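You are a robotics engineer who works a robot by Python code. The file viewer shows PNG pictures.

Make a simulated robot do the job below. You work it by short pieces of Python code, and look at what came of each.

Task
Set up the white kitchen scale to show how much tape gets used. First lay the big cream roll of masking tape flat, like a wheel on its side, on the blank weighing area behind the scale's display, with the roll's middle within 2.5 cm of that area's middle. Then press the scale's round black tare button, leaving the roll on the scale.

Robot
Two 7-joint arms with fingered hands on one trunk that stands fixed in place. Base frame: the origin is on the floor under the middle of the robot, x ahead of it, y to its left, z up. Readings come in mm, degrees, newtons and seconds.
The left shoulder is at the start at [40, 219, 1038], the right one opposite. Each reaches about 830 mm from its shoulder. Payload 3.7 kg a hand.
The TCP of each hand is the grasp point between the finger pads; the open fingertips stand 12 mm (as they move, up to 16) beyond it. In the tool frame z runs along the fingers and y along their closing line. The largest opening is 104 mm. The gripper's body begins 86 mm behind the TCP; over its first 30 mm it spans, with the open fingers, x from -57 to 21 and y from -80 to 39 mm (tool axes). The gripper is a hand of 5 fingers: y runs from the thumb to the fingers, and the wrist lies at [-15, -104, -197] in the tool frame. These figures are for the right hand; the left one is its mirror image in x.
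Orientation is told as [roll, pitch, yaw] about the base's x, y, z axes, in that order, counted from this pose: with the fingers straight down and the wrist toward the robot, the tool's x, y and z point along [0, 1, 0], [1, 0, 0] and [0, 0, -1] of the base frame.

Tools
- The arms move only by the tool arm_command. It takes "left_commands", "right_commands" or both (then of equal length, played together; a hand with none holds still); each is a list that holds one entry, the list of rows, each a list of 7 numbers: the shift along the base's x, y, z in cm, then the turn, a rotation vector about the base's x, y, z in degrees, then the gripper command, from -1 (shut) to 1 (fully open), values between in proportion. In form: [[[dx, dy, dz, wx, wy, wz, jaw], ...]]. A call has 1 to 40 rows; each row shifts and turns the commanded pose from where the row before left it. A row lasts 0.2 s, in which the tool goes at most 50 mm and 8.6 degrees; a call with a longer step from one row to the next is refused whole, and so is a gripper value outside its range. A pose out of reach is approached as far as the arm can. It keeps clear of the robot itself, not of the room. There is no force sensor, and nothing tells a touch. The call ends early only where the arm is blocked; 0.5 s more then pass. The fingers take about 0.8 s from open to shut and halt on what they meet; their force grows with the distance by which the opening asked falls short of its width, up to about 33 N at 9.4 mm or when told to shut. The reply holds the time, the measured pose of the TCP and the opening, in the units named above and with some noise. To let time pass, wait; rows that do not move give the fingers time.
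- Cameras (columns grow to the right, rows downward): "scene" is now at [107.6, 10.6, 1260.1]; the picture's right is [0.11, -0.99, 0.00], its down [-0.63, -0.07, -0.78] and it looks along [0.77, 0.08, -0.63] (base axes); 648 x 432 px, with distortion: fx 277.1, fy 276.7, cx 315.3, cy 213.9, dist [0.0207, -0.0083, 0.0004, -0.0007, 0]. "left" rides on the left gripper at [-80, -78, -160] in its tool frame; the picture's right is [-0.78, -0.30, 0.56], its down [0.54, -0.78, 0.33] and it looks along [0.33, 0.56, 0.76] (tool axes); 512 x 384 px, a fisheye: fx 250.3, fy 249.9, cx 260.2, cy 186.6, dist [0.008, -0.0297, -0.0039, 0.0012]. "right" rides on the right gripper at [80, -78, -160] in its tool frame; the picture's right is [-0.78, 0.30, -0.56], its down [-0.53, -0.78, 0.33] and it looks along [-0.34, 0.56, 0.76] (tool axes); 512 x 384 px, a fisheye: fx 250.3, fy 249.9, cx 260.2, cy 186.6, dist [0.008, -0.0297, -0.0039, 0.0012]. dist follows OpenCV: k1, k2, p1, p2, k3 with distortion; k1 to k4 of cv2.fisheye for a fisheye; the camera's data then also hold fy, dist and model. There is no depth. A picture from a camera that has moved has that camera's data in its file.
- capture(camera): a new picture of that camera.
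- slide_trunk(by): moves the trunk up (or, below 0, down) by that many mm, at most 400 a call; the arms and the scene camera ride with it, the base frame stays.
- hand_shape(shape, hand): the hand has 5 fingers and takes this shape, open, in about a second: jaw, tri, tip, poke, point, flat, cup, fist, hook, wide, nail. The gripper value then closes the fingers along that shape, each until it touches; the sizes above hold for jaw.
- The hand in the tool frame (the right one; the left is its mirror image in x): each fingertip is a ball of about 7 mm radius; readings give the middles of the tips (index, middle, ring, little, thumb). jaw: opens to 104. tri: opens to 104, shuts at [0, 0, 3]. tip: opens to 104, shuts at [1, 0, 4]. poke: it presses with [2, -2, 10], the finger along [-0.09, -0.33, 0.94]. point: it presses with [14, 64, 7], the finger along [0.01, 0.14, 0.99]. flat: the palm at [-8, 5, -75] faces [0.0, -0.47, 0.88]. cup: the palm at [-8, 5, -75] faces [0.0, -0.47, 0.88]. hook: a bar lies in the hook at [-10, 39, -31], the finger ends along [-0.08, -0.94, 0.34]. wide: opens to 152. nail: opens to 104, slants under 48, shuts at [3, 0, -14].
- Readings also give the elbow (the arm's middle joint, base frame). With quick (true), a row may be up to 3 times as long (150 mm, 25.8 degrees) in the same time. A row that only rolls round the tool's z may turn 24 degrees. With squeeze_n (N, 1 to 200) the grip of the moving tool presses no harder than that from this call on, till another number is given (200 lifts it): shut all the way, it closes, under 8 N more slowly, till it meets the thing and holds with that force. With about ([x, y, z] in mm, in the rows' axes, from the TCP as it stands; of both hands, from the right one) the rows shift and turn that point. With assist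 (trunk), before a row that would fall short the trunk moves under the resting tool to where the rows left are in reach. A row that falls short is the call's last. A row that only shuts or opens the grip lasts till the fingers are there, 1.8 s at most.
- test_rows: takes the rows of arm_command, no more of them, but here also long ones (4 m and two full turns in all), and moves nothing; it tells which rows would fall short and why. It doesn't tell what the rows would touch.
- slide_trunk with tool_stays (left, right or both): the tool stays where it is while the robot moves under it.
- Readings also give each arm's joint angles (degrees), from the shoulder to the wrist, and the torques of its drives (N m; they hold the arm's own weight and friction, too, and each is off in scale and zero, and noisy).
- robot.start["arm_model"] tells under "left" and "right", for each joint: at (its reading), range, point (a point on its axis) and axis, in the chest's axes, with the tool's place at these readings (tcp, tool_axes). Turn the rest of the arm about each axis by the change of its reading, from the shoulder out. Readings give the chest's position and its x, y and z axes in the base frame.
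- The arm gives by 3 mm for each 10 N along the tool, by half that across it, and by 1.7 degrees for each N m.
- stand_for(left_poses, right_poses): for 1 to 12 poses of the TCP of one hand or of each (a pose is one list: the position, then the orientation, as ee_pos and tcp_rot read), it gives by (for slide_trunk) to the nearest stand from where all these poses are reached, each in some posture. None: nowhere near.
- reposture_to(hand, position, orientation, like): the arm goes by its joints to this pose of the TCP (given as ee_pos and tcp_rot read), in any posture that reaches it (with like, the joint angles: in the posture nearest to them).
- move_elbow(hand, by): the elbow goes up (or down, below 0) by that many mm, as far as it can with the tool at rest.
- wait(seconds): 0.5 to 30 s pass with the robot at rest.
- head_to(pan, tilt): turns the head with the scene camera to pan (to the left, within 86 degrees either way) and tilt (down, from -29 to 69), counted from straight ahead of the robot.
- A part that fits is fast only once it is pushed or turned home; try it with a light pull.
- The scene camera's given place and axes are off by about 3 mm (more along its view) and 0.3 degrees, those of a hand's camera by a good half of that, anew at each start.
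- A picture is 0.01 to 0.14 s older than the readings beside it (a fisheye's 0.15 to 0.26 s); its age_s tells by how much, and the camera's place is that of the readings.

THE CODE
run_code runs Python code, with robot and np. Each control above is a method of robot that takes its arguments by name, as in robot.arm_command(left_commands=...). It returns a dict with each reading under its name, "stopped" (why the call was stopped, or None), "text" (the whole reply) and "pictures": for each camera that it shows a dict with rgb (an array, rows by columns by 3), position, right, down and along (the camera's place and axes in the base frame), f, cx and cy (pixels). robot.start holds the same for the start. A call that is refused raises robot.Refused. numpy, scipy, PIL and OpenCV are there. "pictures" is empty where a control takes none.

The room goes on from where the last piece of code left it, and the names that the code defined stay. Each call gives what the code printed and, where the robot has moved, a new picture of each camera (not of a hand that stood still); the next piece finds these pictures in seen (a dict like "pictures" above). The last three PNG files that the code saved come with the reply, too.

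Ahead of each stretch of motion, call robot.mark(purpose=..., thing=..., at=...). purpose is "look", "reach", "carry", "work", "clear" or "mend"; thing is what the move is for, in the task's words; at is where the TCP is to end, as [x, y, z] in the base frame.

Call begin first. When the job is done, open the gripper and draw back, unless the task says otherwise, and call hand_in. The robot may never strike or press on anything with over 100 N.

Request:
begin()

```text
The code runs in /workdir/runs/start0.
time_s: 0.0
left_ee_pos: [449.3, 340.9, 1047.0]
left_tcp_rot: [-0.1, 0.1, 0.0]
left_width: 103.6
left_shape: jaw
left_fingertips: [[-5.2, 58.6, 3.8], [10.7, 59.3, 4.4], [27.6, 59.7, 0.2], [43.1, 56.9, -19.2], [0.0, -58.6, 1.5]]
left_joint angles: [80.4, 61.1, -33.0, 108.1, 73.9, -109.1, 33.5]
left_joint torques: [9.39, 1.7, 4.66, -0.11, -0.55, 0.46, 0.02]
left_elbow: [203.2, 491.1, 1026.7]
right_ee_pos: [601.2, -91.5, 1001.5]
right_tcp_rot: [0.0, 0.1, 0.0]
right_width: 103.5
right_shape: jaw
right_fingertips: [[5.7, 58.2, 3.3], [-10.8, 59.2, 3.8], [-27.8, 59.3, 0.9], [-43.0, 57.0, -18.9], [-0.2, -58.9, 2.1]]
right_joint angles: [98.9, 23.4, -72.7, 79.5, -116.2, 90.2, -127.9]
right_joint torques: [17.99, 0.46, 5.97, 0.4, -0.86, -0.35, -0.12]
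right_elbow: [334.3, -328.0, 1087.6]
trunk travel left (down, up): [-275.0, 196.0]
chest position: [1.7, 1.5, 1038.2]
chest axes: [[1.0, -0.0004, -0.0019], [0.0004, 1.0, -0.0012], [0.0019, 0.0012, 1.0]]
head pan, tilt: [6.1, 38.9]
at 0 s; pictures: scene, right, left
```

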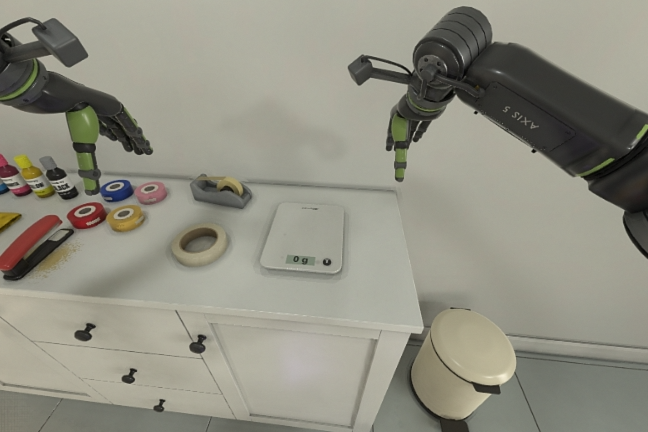

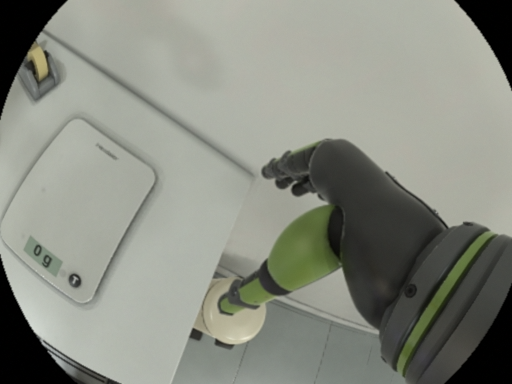

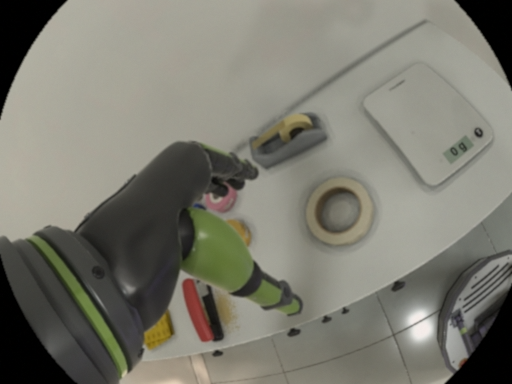

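```python
import cv2, pickle
from PIL import Image
S=robot.start
print(S.keys())
for k,p in S['pictures'].items():
    print(k,{a:b for a,b in p.items() if a!='rgb'})
print(S['arm_model'])
def crop(p,box,s,name):
    im=Image.fromarray(p['rgb']).crop(box); im=im.resize((im.width*s,im.height*s),Image.BICUBIC); im.save(name)
crop(S['pictures']['scene'],(160,160,360,290),6,'a.png')
crop(S['pictures']['left'],(290,50,510,260),5,'b.png')
crop(S['pictures']['right'],(0,100,170,320),5,'c.png')
```

```text
dict_keys(['stopped', 'text', 'time_s', 'left_ee_pos', 'left_tcp_rot', 'left_width', 'left_shape', 'left_fingertips', 'left_joint angles', 'left_joint torques', 'left_elbow', 'right_ee_pos', 'right_tcp_rot', 'right_width', 'right_shape', 'right_fingertips', 'right_joint angles', 'right_joint torques', 'right_elbow', 'trunk travel left (down, up)', 'chest position', 'chest axes', 'head pan, tilt', 'pictures', 'arm_model'])
scene {'position': array([ 107.6,   10.6, 1260.1]), 'right': array([ 0.1056, -0.9944,  0.001 ]), 'down': array([-0.626 , -0.0673, -0.7769]), 'along': array([ 0.7726,  0.0815, -0.6296]), 'f': 277.1, 'cx': 315.3, 'cy': 213.9, 'fy': 276.7, 'dist': array([ 0.0207, -0.0083,  0.0004, -0.0007,  0.    ]), 'model': 'radial', 'age_s': 0.028}
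right {'position': array([ 522.5,  -11. , 1162.2]), 'right': array([ 0.2954, -0.7766,  0.5564]), 'down': array([-0.7784, -0.5334, -0.331 ]), 'along': array([ 0.5538, -0.3353, -0.7621]), 'f': 250.3, 'cx': 260.2, 'cy': 186.6, 'fy': 249.9, 'dist': array([ 0.008 , -0.0297, -0.0039,  0.0012]), 'model': 'fisheye', 'age_s': 0.204}
left {'position': array([ 373.3,  259.1, 1208. ]), 'right': array([-0.2978, -0.7761, -0.5561]), 'down': array([-0.7769,  0.5354, -0.3312]), 'along': array([ 0.5547,  0.3334, -0.7623]), 'f': 250.3, 'cx': 260.2, 'cy': 186.6, 'fy': 249.9, 'dist': array([ 0.008 , -0.0297, -0.0039,  0.0012]), 'model': 'fisheye', 'age_s': 0.228}
{'left': {'at': [80.42, 61.09, -33.02, 108.1, 73.85, -109.08, 33.55], 'range': [[-66.0, 170.0], [-23.0, 147.0], [-147.0, 147.0], [2.0, 144.0], [-164.0, 164.0], [-115.0, 115.0], [-172.0, 172.0]], 'point': [[38.0, 149.4, 0.8], [38.0, 217.9, 0.9], [83.4, 301.2, -6.6], [201.5, 490.3, -9.0], [254.6, 456.3, 63.0], [340.3, 352.1, 209.5], [373.5, 352.1, 165.7]], 'axis': [[0.0, -1.0, -0.0012], [0.1646, -0.0012, 0.9864], [-0.4769, -0.8754, 0.0786], [0.6343, -0.4046, -0.6588], [-0.4302, 0.5233, -0.7356], [-0.4406, -0.8329, -0.3348], [-0.604, -0.0008, 0.797]], 'slides': [False, False, False, False, False, False, False], 'tcp': [445.3, 337.3, 12.5], 'tool_axes': [[0.0003, 1.0, 0.0012], [1.0, -0.0003, 0.0028], [0.0028, 0.0012, -1.0]]}, 'right': {'at': [98.87, 23.37, -72.69, 79.46, -116.17, 90.16, -127.88], 'range': [[-66.0, 170.0], [-23.0, 147.0], [-147.0, 147.0], [2.0, 144.0], [-164.0, 164.0], [-115.0, 115.0], [-172.0, 172.0]], 'point': [[38.0, -151.8, 0.5], [38.0, -220.4, 0.4], [124.3, -258.1, 14.0], [332.2, -328.7, 52.8], [394.5, -265.9, 89.4], [491.7, -108.9, 163.9], [524.9, -108.8, 120.0]], 'axis': [[0.0, -1.0, -0.0012], [0.1561, 0.0012, -0.9877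], [0.9067, -0.3969, 0.1428], [-0.2656, -0.2742, 0.9243], [0.488, 0.7886, 0.3742], [-0.6291, 0.6149, -0.4755], [0.6037, 0.0011, -0.7972]], 'slides': [False, False, False, False, False, False, False], 'tcp': [596.6, -93.6, -33.1], 'tool_axes': [[0.0003, 1.0, 0.0016], [1.0, -0.0003, 0.0023], [0.0023, 0.0016, -1.0]]}}
at 0 s; pictures: a.png, b.png, c.png
```

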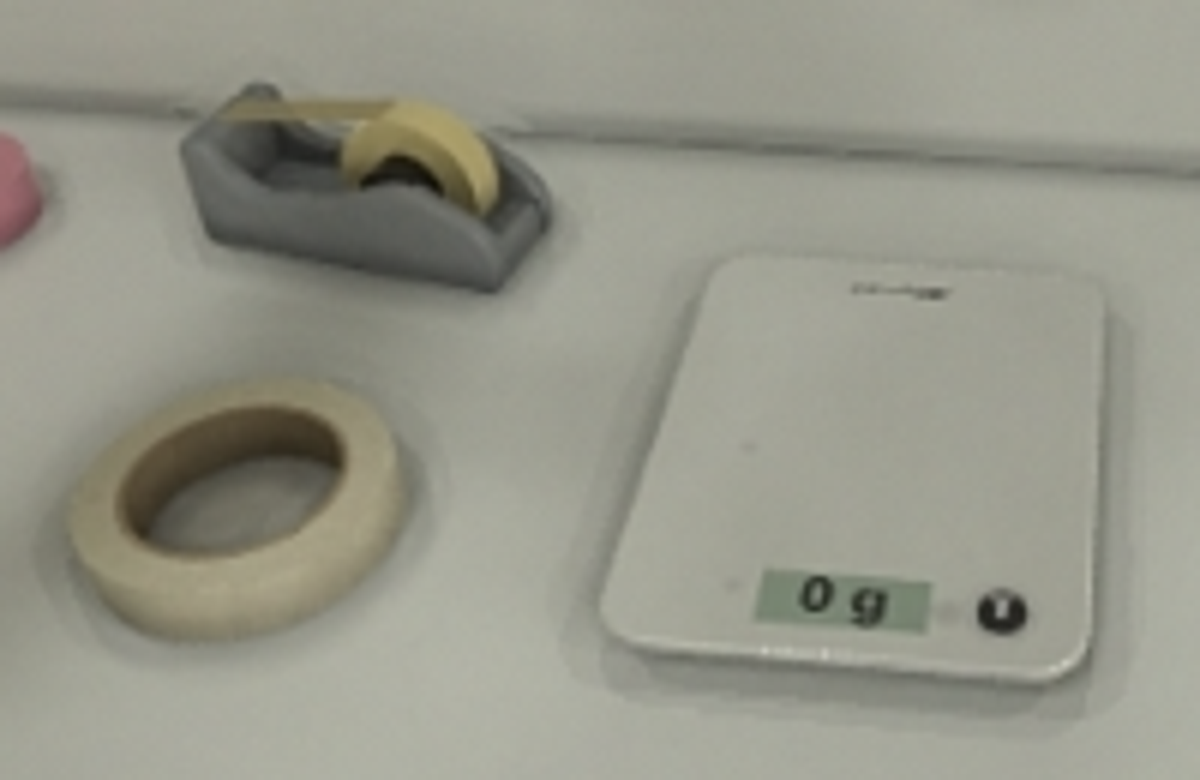

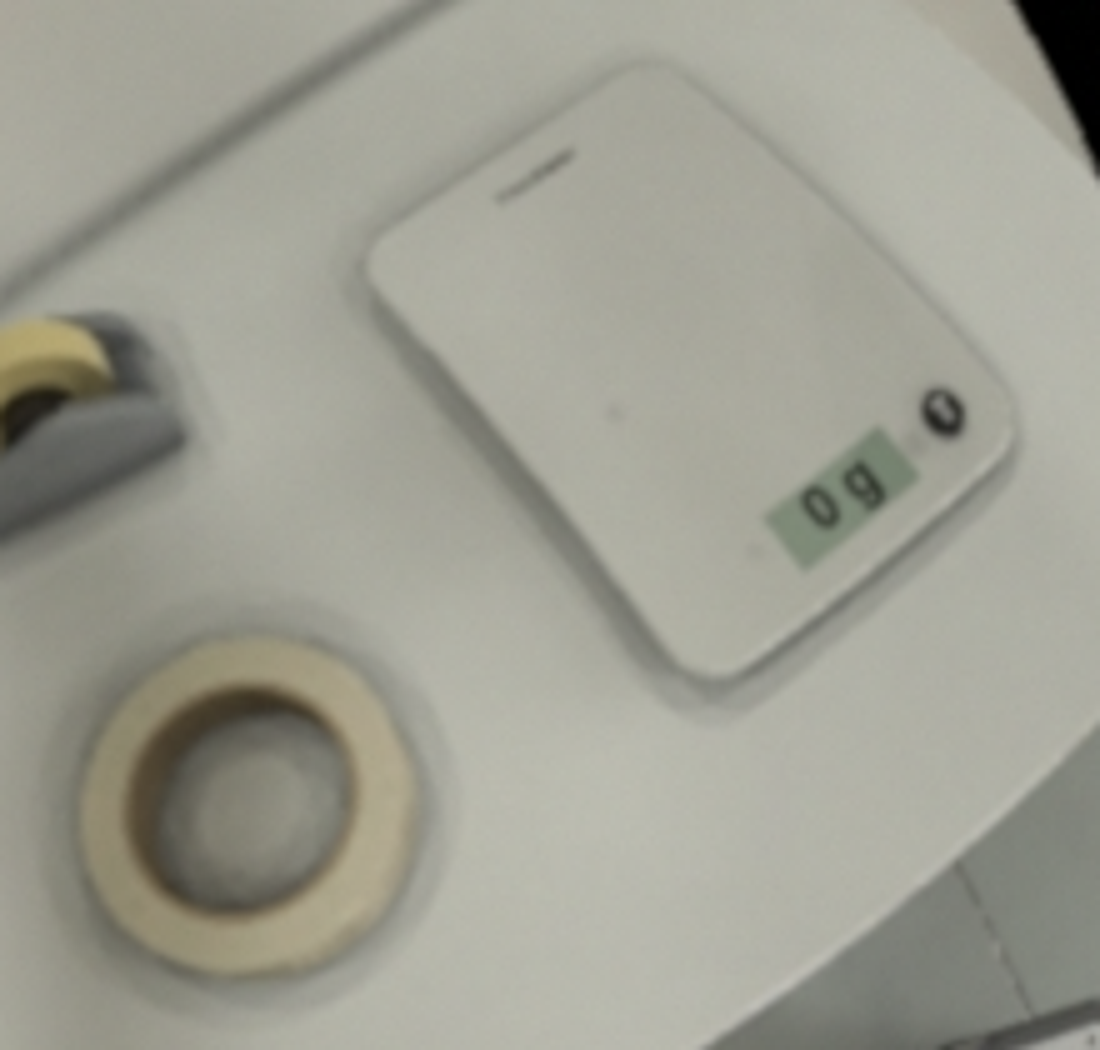

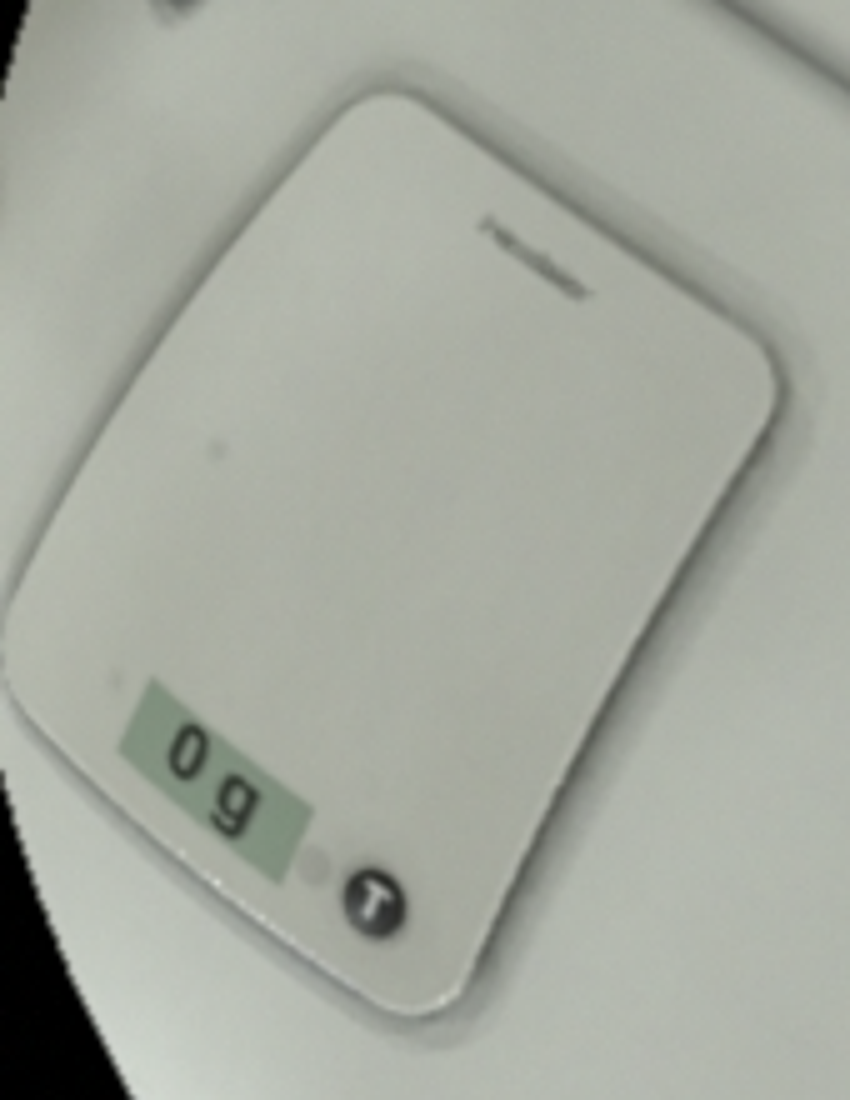

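```python
def K(p): return np.array([[p['f'],0,p['cx']],[0,p['fy'],p['cy']],[0,0,1.]])
def Rm(p): return np.array([p['right'],p['down'],p['along']]).T
def ray(p,uv):
    uv=np.array(uv,float).reshape(-1,1,2)
    if p['model']=='fisheye': n=cv2.fisheye.undistortPoints(uv,K(p),np.array(p['dist']))
    else: n=cv2.undistortPoints(uv,K(p),np.array(p['dist']))
    n=n.reshape(-1,2); d=np.c_[n,np.ones(len(n))]@Rm(p).T
    return d/np.linalg.norm(d,axis=1)[:,None]
def proj(p,P):
    c=(np.array(P,float).reshape(-1,3)-p['position'])@np.linalg.inv(Rm(p)).T
    if p['model']=='fisheye':
        r=np.hypot(c[:,0],c[:,1]); th=np.arctan2(r,c[:,2]); k=p['dist']
        td=th*(1+k[0]*th**2+k[1]*th**4+k[2]*th**6+k[3]*th**8)
        return np.c_[p['cx']+p['f']*td*c[:,0]/r,p['cy']+p['fy']*td*c[:,1]/r]
    return cv2.projectPoints(c.reshape(-1,1,3),np.zeros(3),np.zeros(3),K(p),np.array(p['dist']))[0].reshape(-1,2)
def tri(obs):
    A=np.zeros((3,3));b=np.zeros(3)
    for p,uv in obs:
        d=ray(p,uv)[0];M=np.eye(3)-np.outer(d,d);A+=M;b+=M@p['position']
    X=np.linalg.solve(A,b)
    return X.round(1),[(proj(p,X)[0]-uv).round(1) for p,uv in obs]
def onz(p,uv,z):
    d=ray(p,uv);return p['position']+d*((z-p['position'][2])/d[:,2])[:,None]
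P0=S['pictures'];sc,lf,rt=P0['scene'],P0['left'],P0['right']
def un(x0,y0,s): return lambda x,y:np.array([x0+(x+.5)/s-.5,y0+(y+.5)/s-.5])
a=un(160,160,6);b=un(290,50,5);c=un(0,100,5)
F={'btn':((1002,611),(943,413),(375,903)),
'dTL':((765,568),(765,518),(152,677)),'dTR':((932,582),(881,427),(315,808)),
'dBR':((928,634),(919,474),(281,886)),'dBL':((754,621),(803,571),(117,749)),
'spot':((749,447),(615,410),(217,450)),'logo':((900,291),(536,177),(535,259))}
for k,(x,y,z) in F.items():
    print(k,tri([(sc,a(*x)),(lf,b(*y)),(rt,c(*z))]),tri([(lf,b(*y)),(rt,c(*z))])[0])
print('hole',tri([(sc,a(232,481)),(lf,b(241,803))]))
def ortho(p,z,x0,x1,y0,y1,s=3):
    xs=np.arange(x1,x0,-1/s);ys=np.arange(y1,y0,-1/s)
    X,Y=np.meshgrid(xs,ys,indexing='ij')
    uv=proj(p,np.c_[X.ravel(),Y.ravel(),np.full(X.size,z)]).astype(np.float32)
    return cv2.remap(p['rgb'],uv[:,0].reshape(X.shape),uv[:,1].reshape(X.shape),cv2.INTER_CUBIC)
```

```text
btn (array([493.4,  28. , 820.7]), [array([-0.2, -0.1]), array([0.6, 0.4]), array([ 0.3, -0.8])]) [493.4  28.4 821.5]
dTL (array([504.7, 112.6, 820.9]), [array([ 0.2, -0.2]), array([0.2, 0.5]), array([ 0. , -0.3])]) [504.8 112.4 821.6]
dTR (array([504.8,  53.3, 820.2]), [array([-0. , -0.2]), array([0.2, 0.3]), array([ 0.2, -0.2])]) [504.9  53.4 820.9]
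dBR (array([482.2,  52.8, 819.7]), [array([-0.3, -0.4]), array([0.9, 0.9]), array([ 0.6, -0.8])]) [482.3  53.5 821.9]
dBL (array([482. , 112.8, 819.6]), [array([-0.1, -0.5]), array([0.6, 0.9]), array([ 0.5, -0.4])]) [482.2 113.  821.9]
spot (array([567.1, 130.3, 820.5]), [array([ 0.2, -0.4]), array([0.5, 1. ]), array([ 0.2, -0.7])]) [567.1 129.9 822.1]
logo (array([669.6,  84.5, 819.7]), [array([0.1, 0.2]), array([0.4, 0.2]), array([-0.1, -0.9])]) [670.   84.3 818.8]
hole (array([521.8, 313.6, 827.5]), [array([ 0.7, -0.4]), array([-0.2,  1. ])])
at 0 s; pictures: none, as the robot has not moved
```

```python
def grid(im,x0,x1,y0,y1,s,step=50):
    im=im.copy()
    for x in range(int(np.ceil(x0/step)*step),int(x1)+1,step):
        r=int((x1-x)*s);cv2.line(im,(0,r),(im.shape[1],r),(255,0,0),1);cv2.putText(im,str(x),(2,r-2),0,.4,(255,0,0))
    for y in range(int(np.ceil(y0/step)*step),int(y1)+1,step):
        r=int((y1-y)*s);cv2.line(im,(r,0),(r,im.shape[0]),(255,0,0),1);cv2.putText(im,str(y),(r+2,12),0,.4,(255,0,0))
    return im
B=(380,760,-80,480)
for p,n,z in((sc,'a.png',821),(lf,'b.png',824),(rt,'c.png',821)):
    Image.fromarray(grid(ortho(p,z,*B,s=2.5),*B,2.5)).save(n)
# table features
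print('corner',tri([(sc,(396.5,190.5)),(lf,(426,20)),(rt,(255,176.5))]))
```

```text
corner (array([ 804.3, -153.8,  798.3]), [array([-0.7,  0.9]), array([ 1. , -0.1]), array([ 0.9, -1.7])])
at 0 s; pictures: a.png, b.png, c.png
```

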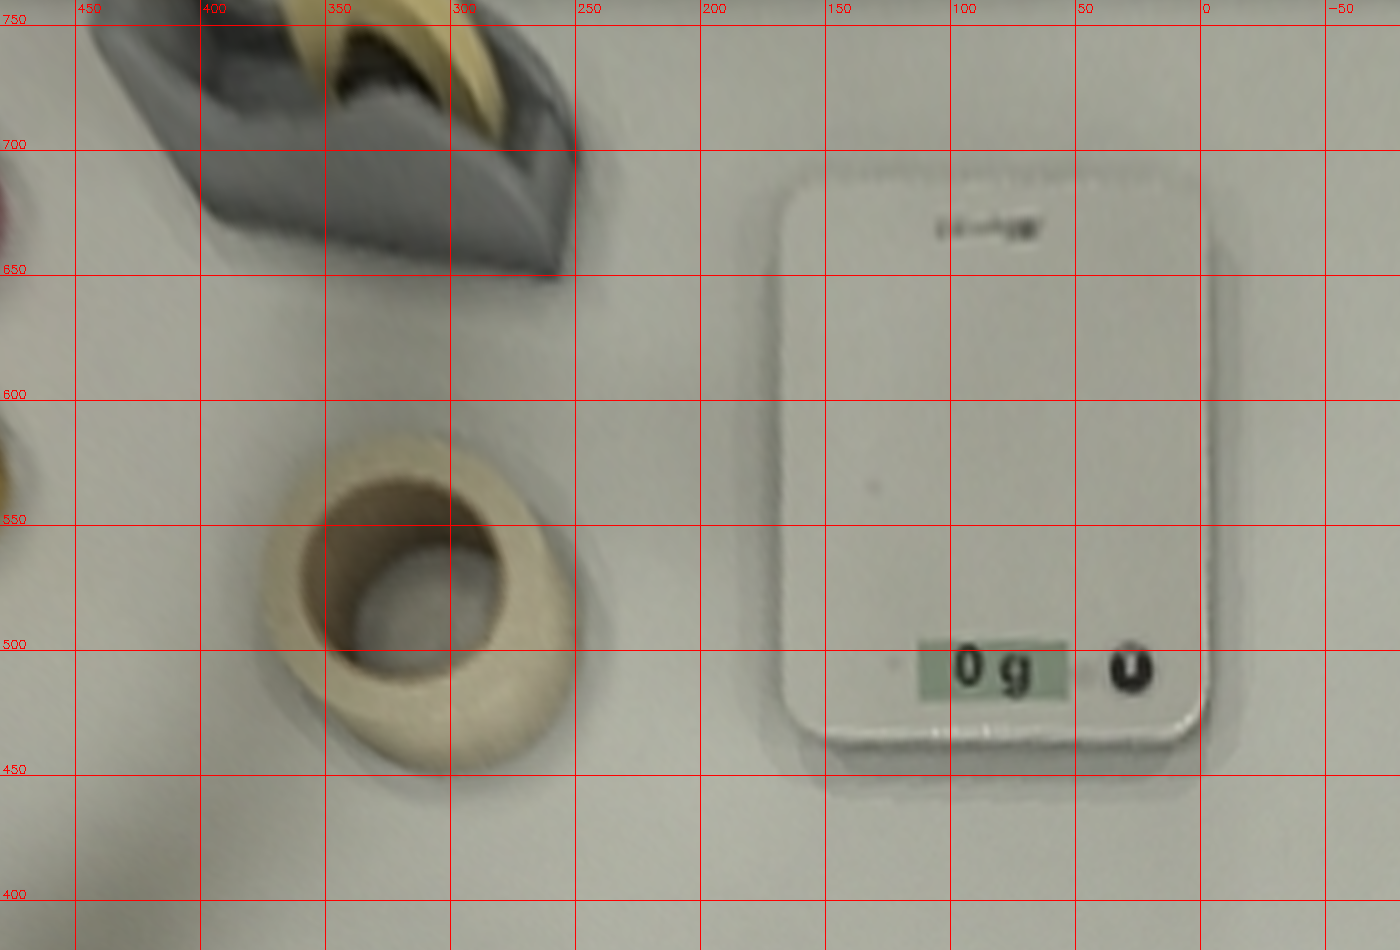

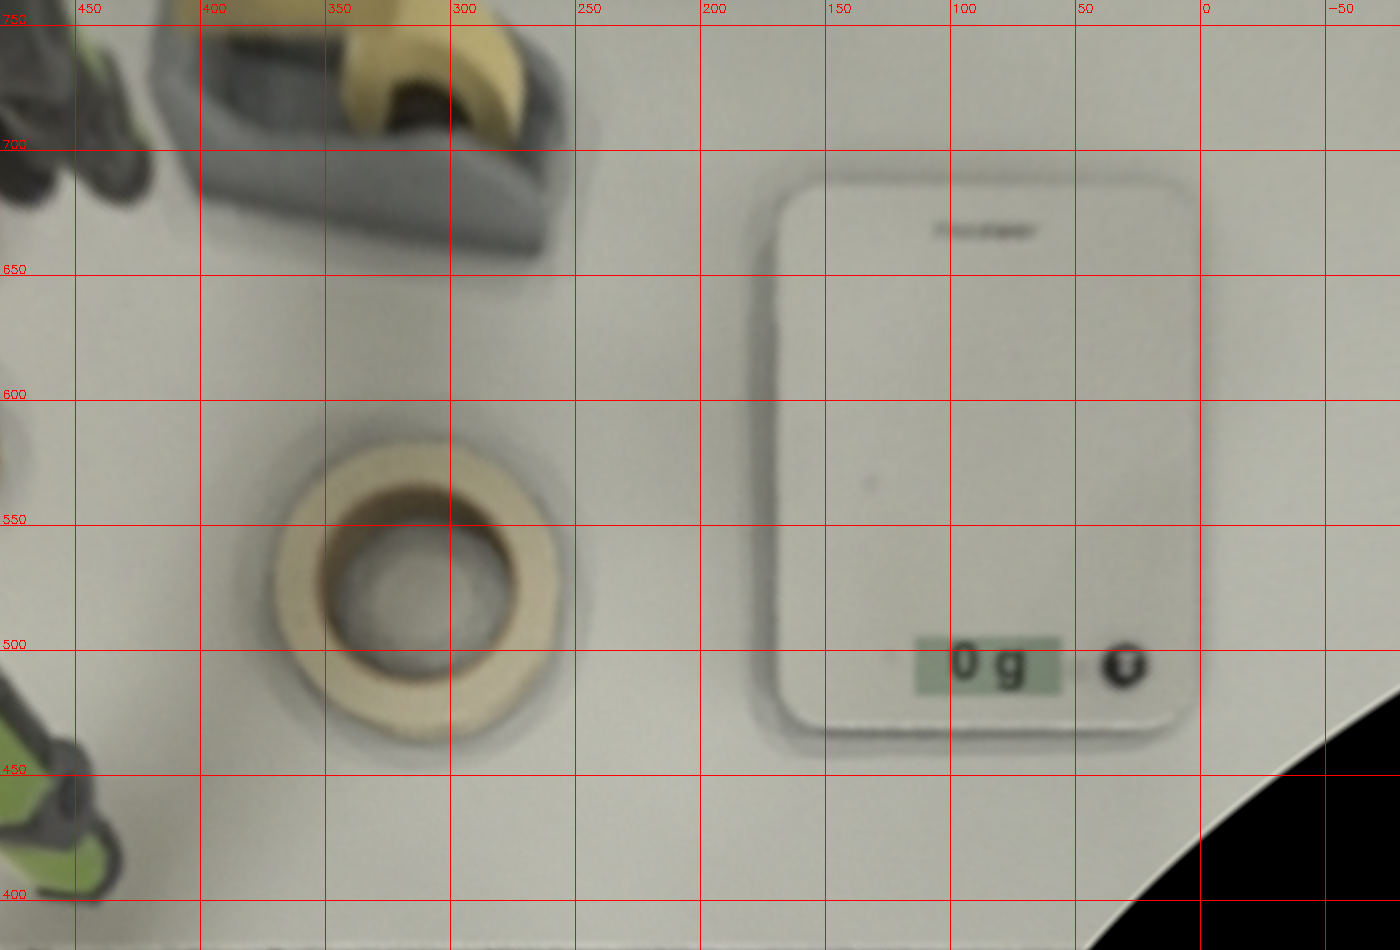

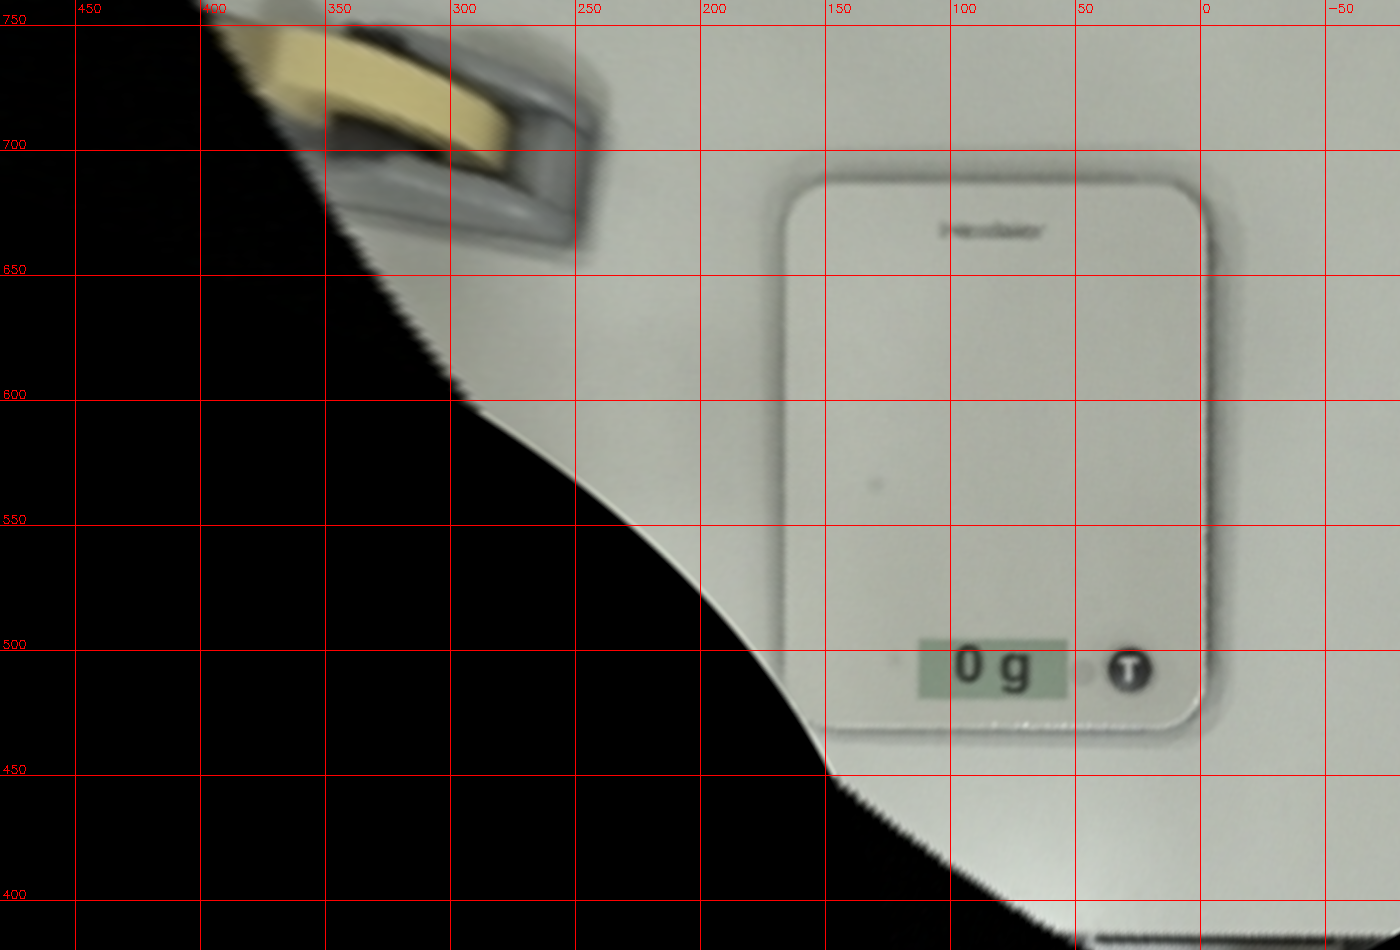

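```python
from scipy.optimize import least_squares
def circ(c,r,z,n=360):
    t=np.linspace(0,2*np.pi,n);return np.c_[c[0]+r*np.cos(t),c[1]+r*np.sin(t),np.full(n,z)]
def o2w(px,z): return np.array([[760-y/2.5,480-x/2.5,z] for x,y in px])
# points picked in the top-down views
s_in=proj(sc,o2w([(402,477),(301,578),(402,681),(504,578),(332,507),(474,507),(331,650),(474,650)],821))
l_in=proj(lf,o2w([(417,483),(318,584),(417,685),(517,584),(347,513),(488,513),(347,655),(488,655)],824))
l_out=proj(lf,o2w([(417,441),(274,584),(316,483),(518,483),(316,685)],824))
s_out=proj(sc,o2w([(402,436),(260,578),(301,477)],821))
s_bot=proj(sc,o2w([(447,773),(578,640),(541,735),(400,765)],821))
s_inb=proj(sc,o2w([(450,546),(385,573),(357,630)],821))
def res(q):
    cx,cy,zt,zb,ri,ro=q;o=[]
    for p,uv,z,r in((sc,s_in,zt,ri),(lf,l_in,zt,ri),(lf,l_out,zt,ro),(sc,s_out,zt,ro),(sc,s_bot,zb,ro),(sc,s_inb,zb,ri)):
        W=onz(p,uv,z);o+=list(np.hypot(W[:,0]-cx,W[:,1]-cy)-r)
    return o
r=least_squares(res,[521,313,829,799,39,56]);print(r.x.round(1),np.round(r.fun,1))
print('disp corner',tri([(sc,a(497,292)),(lf,b(186,437))]))
print('front right corner z=800', onz(sc,(423,326),800))
def over(p,curves,box,s,name):
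    im=np.array(Image.fromarray(p['rgb']).crop(box).resize(((box[2]-box[0])*s,(box[3]-box[1])*s),Image.BICUBIC))
    for C in curves:
        uv=(proj(p,C)-box[:2]+.5)*s-.5
        if len(uv)==1: cv2.drawMarker(im,tuple(int(round(v)) for v in uv[0]),(255,0,0),cv2.MARKER_CROSS,14,1)
        else: cv2.polylines(im,[uv.round().astype(np.int32)],False,(255,0,0),1)
    Image.fromarray(im).save(name)
cx,cy,zt,zb,ri,ro=r.x
C=[circ((cx,cy),rr,z) for rr in(ri,ro) for z in(zt,zb)]
over(sc,C,(160,210,240,280),10,'a.png');over(lf,C,(295,165,385,255),9,'b.png')
print(robot.stand_for(left_poses=[[521,311,815,0,0,0],[593,81,837,0,0,0],[593,81,900,0,0,0]],right_poses=[[495,26,828,0,0,0]])['text'])
print(robot.test_rows(left_commands=[[[7.2,-3,-14,0,0,0,1],[0,0,-9.2,0,0,0,1],[0,0,6,0,0,0,1],[7.2,-23,0,0,0,0,1],[0,0,-3.8,0,0,0,1],[0,0,7,0,0,0,1],[-10,20,8,0,0,0,1]]])['text'])
```

```text
[524.3 314.  826.8 799.2  39.8  56.2] [-0.9  1.2  1.9 -0.7 -0.3 -1.4  1.6  0.3  1.4 -1.6 -0.7  1.1 -0.3  1.6
 -1.8  0.2  1.6 -0.6  0.4  2.1 -1.1 -1.2  1.   0.3  0.2 -2.9 -0.9  1.
 -0.9 -0.7 -0.2]
disp corner (array([671.4, 264.6, 805.5]), [array([ 0.6, -0.6]), array([-0. ,  1.1])])
front right corner z=800 [[ 381.69720299 -150.66601121  800.        ]]
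by: 0.0
every row is in reach
left fingertips at the last pose, as now bent (base frame): [[550.0, 273.0, 985.0], [551.0, 290.0, 984.0], [552.0, 307.0, 988.0], [549.0, 322.0, 1007.0], [433.0, 279.0, 986.0]]
at 0 s; pictures: scene, a.png, b.png
```

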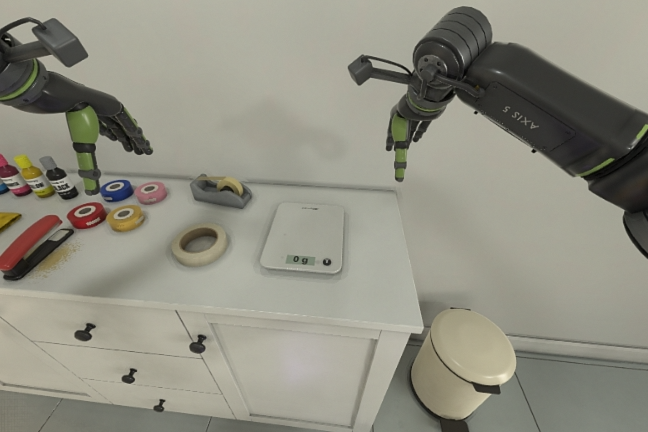

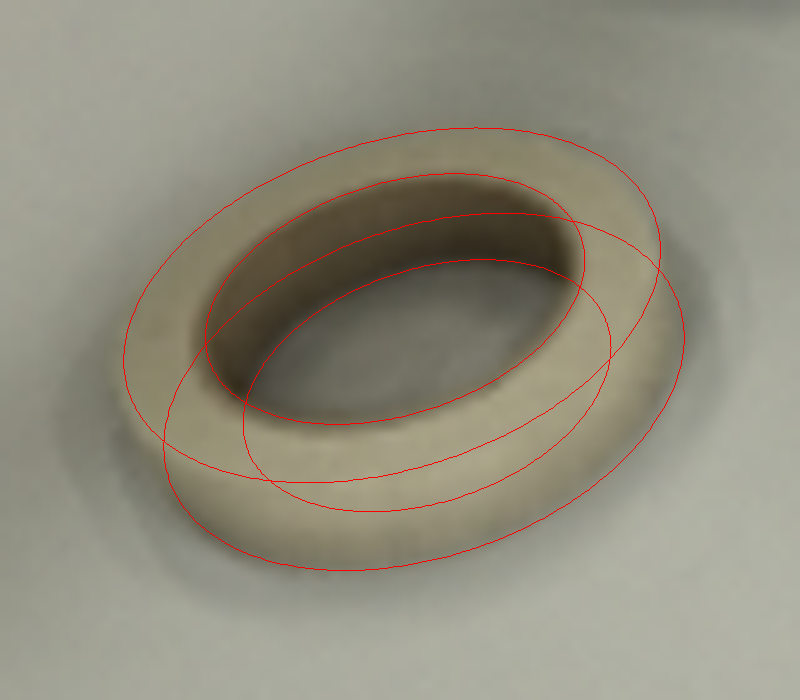

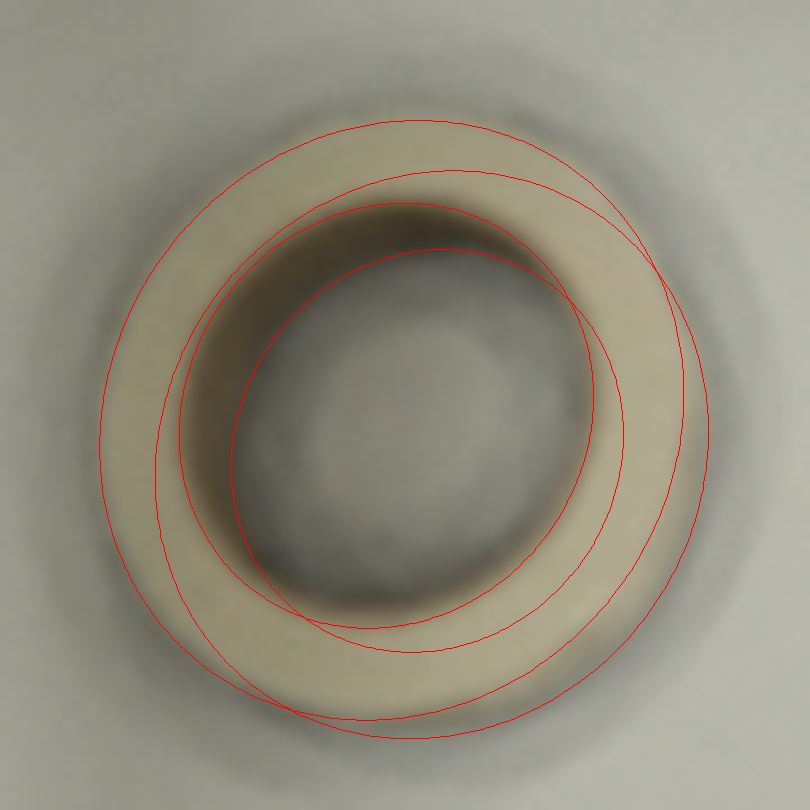

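```python
from scipy.spatial.transform import Rotation as Rot
def path(pts,jaw,vmax=40.,n=None,rot=None):
    """rows along a smooth Bezier through control points, eased"""
    pts=np.array(pts,float);t=np.linspace(0,1,400)[:,None];L=[p[None]+0*t for p in pts]
    while len(L)>1: L=[(1-t)*p+t*q for p,q in zip(L[:-1],L[1:])]
    c=L[0];s=np.r_[0,np.cumsum(np.linalg.norm(np.diff(c,axis=0),axis=1))]
    if n is None: n=max(2,int(np.ceil(s[-1]*1.5/vmax)))
    u=np.linspace(0,1,n+1);e=3*u**2-2*u**3
    Q=np.c_[[np.interp(e*s[-1],s,c[:,i]) for i in range(3)]].T
    d=np.diff(Q,axis=0)/10;w=np.outer(np.diff(e),rot if rot is not None else [0,0,0])
    j=np.linspace(jaw[0],jaw[1],n+1)[1:] if hasattr(jaw,'__len__') else np.full(n,jaw)
    return np.c_[d,w,j].tolist()
def show(r,h):
    print(r['stopped'],r['time_s'],*[(k,r[h+'_'+k]) for k in('ee_pos','tcp_rot','width','fingertips','joint angles','joint torques')],sep='\n')
robot.mark(purpose='reach',thing='big cream roll of masking tape',at=[524,309,815])
r=robot.hand_shape(shape='wide',hand='left');show(r,'left')
p=np.array(r['left_ee_pos'])
r=robot.arm_command(left_commands=[path([p,[524,309,980],[524,309,865]],1)]);show(r,'left')
```

```text
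None
0.9
('ee_pos', [449.4, 341.1, 1046.6])
('tcp_rot', [-0.1, 0.1, 0.0])
('width', 149.7)
('fingertips', [[-6.5, 81.3, -12.6], [11.1, 81.8, -11.6], [28.3, 79.6, -13.7], [44.0, 73.2, -33.0], [-0.2, -82.5, -14.5]])
('joint angles', [80.4, 61.1, -33.0, 108.0, 73.9, -109.0, 33.5])
('joint torques', [9.43, 1.49, 4.83, -0.52, -0.61, 0.52, -0.03])
None
3.5
('ee_pos', [523.8, 307.8, 865.5])
('tcp_rot', [-0.1, 0.1, 0.0])
('width', 152.0)
('fingertips', [[-6.5, 83.7, -15.3], [11.7, 83.2, -13.3], [28.0, 83.3, -17.1], [45.6, 77.4, -37.6], [0.4, -83.6, -15.5]])
('joint angles', [59.0, 59.2, -44.4, 108.0, 57.0, -82.5, 37.7])
('joint torques', [10.86, 5.49, 5.97, 1.57, -0.55, 0.45, -0.05])
at 4 s; pictures: scene, left
```

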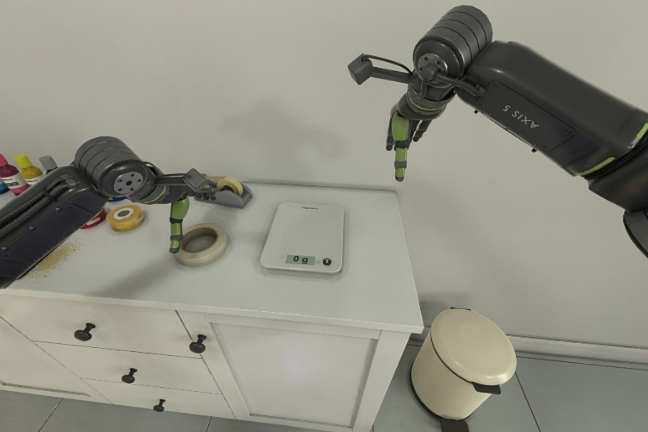

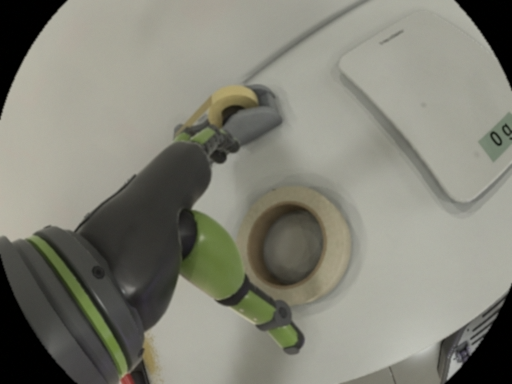

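```python
l1=robot.capture(camera='left')['pictures']['left']
print({k:v for k,v in l1.items() if k!='rgb'})
over(l1,C,(225,170,370,320),7,'a.png')
over(l1,[[[567.1,130.3,821]],[[504.7,112.6,821]],[[482,112.8,821]],[[669.6,84.5,821]]],(330,0,512,220),5,'b.png')
```

```text
{'position': array([ 446.8,  226.7, 1025.9]), 'right': array([-0.2979, -0.7764, -0.5552]), 'down': array([-0.7764,  0.5355, -0.3323]), 'along': array([ 0.5553,  0.3321, -0.7624]), 'f': 250.3, 'cx': 260.2, 'cy': 186.6, 'fy': 249.9, 'dist': array([ 0.008 , -0.0297, -0.0039,  0.0012]), 'model': 'fisheye', 'age_s': 0.212}
at 4 s; pictures: a.png, b.png
```

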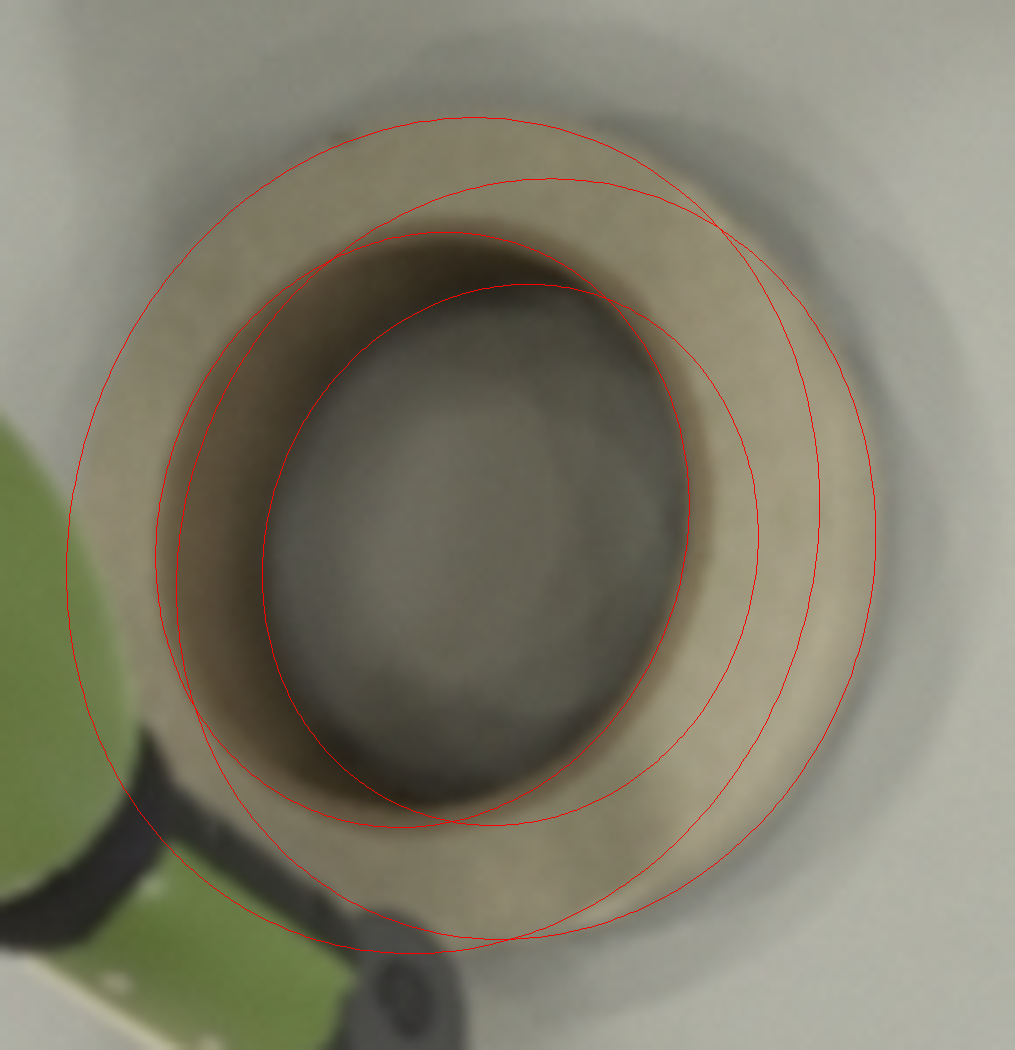

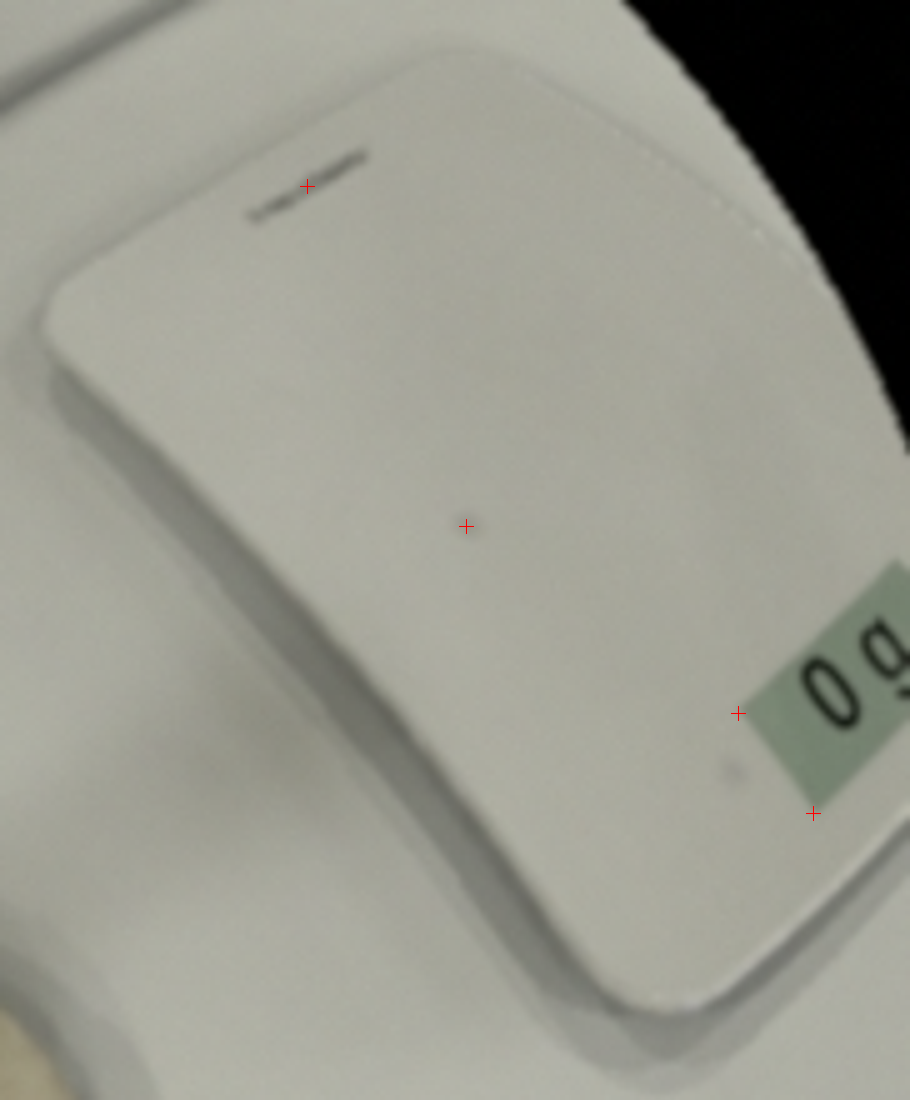

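```python
p=np.array(r['left_ee_pos'])
robot.mark(purpose='reach',thing='big cream roll of masking tape',at=[524,309,815])
rows=path([p,[524,309,815]],(1,0.85),n=4)+[[0,0,0,0,0,0,-1]]
r=robot.arm_command(left_commands=[rows],squeeze_n=15);show(r,'left')
l2=robot.capture(camera='left')['pictures']['left']
over(l2,[circ((524.3,313.2),rr,z) for rr in(38.3,56.2) for z in(825,)],(150,110,370,350),4,'a.png')
```

```text
None
7.6
('ee_pos', [523.6, 306.8, 816.9])
('tcp_rot', [-0.1, 0.2, 0.0])
('width', 113.1)
('fingertips', [[-5.7, 53.0, 4.1], [11.4, 43.4, 3.7], [26.9, 44.5, -0.5], [42.5, 60.4, -20.8], [-1.3, -77.4, -8.9]])
('joint angles', [52.6, 59.9, -45.9, 107.9, 52.8, -75.9, 38.9])
('joint torques', [9.78, 5.75, 5.98, 1.8, -0.56, 0.4, -0.09])
at 8 s; pictures: scene, left, a.png
```

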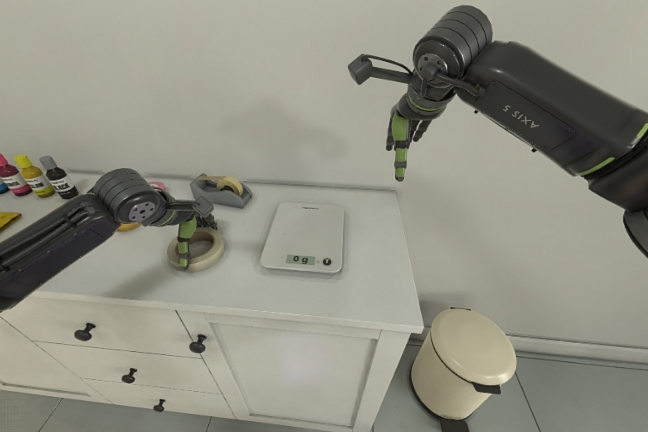

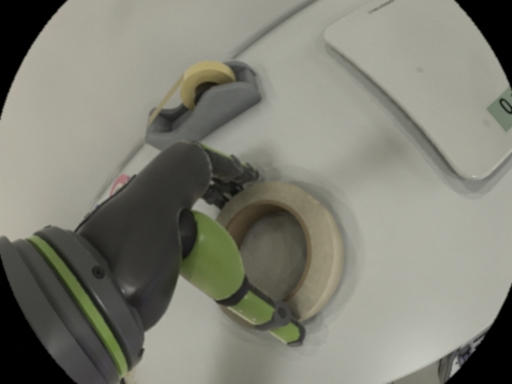

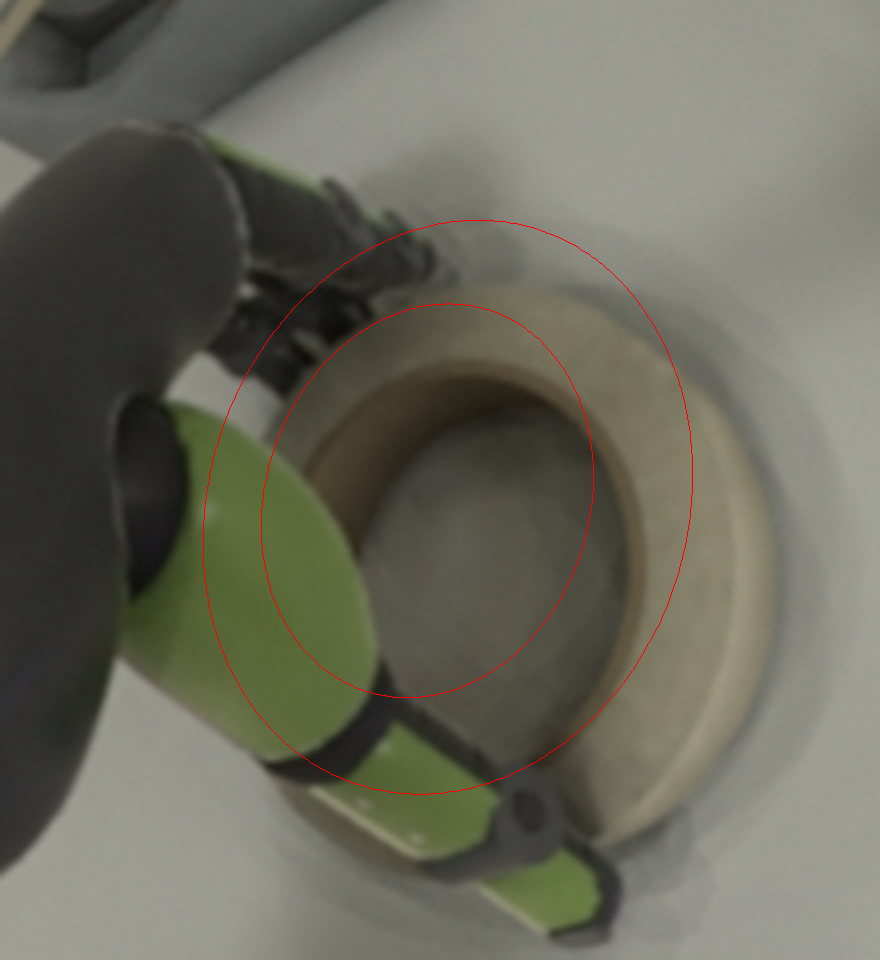

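```python
s2=robot.capture(camera='scene')['pictures']['scene']
u=un(150,110,4)
core=np.array([u(*q) for q in[(460,359),(400,370),(340,416),(308,468),(540,381),(600,432),(636,500),(647,570),(638,650),(605,722)]])
outer=np.array([u(*q) for q in[(500,284),(420,290),(600,325),(690,420),(733,520),(735,620),(715,710),(670,785),(620,830)]])
def fit(q,full=False):
    n=np.array([q[3],q[4],1]);n/=np.linalg.norm(n);c0=q[:3];o=[]
    for uv,rr in((core,41.),(outer,56.2)):
        d=ray(l2,uv);t=((c0-l2['position'])@n)/(d@n);W=l2['position']+d*t[:,None]
        o+=list(np.linalg.norm(W-c0,axis=1)-rr)
    return o
f=least_squares(fit,[510,310,825,0,0]);print(f.x.round(2),np.round(f.fun,1))
f=least_squares(lambda q:fit(np.r_[q,825,0,0]),[510,310]);print(f.x.round(2),np.round(f.fun,1))
def tips(r,h):
    R0=np.array([[0,1,0],[1,0,0],[0,0,-1.]]).T
    R=Rot.from_euler('xyz',r[h+'_tcp_rot'],degrees=True).as_matrix()@R0
    return np.array(r[h+'_ee_pos'])+np.array(r[h+'_fingertips'])@R.T
T=tips(r,'left');print(T.round(1), np.hypot(*(T[:,:2]-f.x).T))
over(s2,[circ(f.x,rr,z) for rr,z in((38.3,825),(56.2,825),(56.2,801))]+[[t] for t in T],(150,195,245,285),10,'a.png')
over(l2,[circ(f.x,rr,z) for rr,z in((38.3,825),(56.2,825),(56.2,801))]+[[t] for t in T],(190,140,360,355),5,'b.png')
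```

```text
[ 5.0722e+02  3.1399e+02  8.2083e+02 -1.5000e-01  1.0000e-01] [ 0.3  0.6  0.2 -0.3  0.3  0.5  0.3 -0.3 -0.5 -0.3 -0.4 -0.3 -0.9 -0.4
  0.5  0.   0.3  0.3  0.2]
[506.68 313.22] [ 0.8  1.9  1.3 -0.5 -0.5 -0.7 -0.3 -0.   0.7  1.3  0.6  2.2 -1.8 -1.8
 -0.1  0.4  1.3  1.3  0.7]
[[576.6 301.1 812.6]
 [567.  318.2 813. ]
 [568.1 333.7 817.2]
 [584.1 349.3 837.4]
 [446.2 305.5 826.1]] [70.95227104 60.51465374 64.74933945 85.40772372 60.93424625]
at 8 s; pictures: a.png, b.png
```

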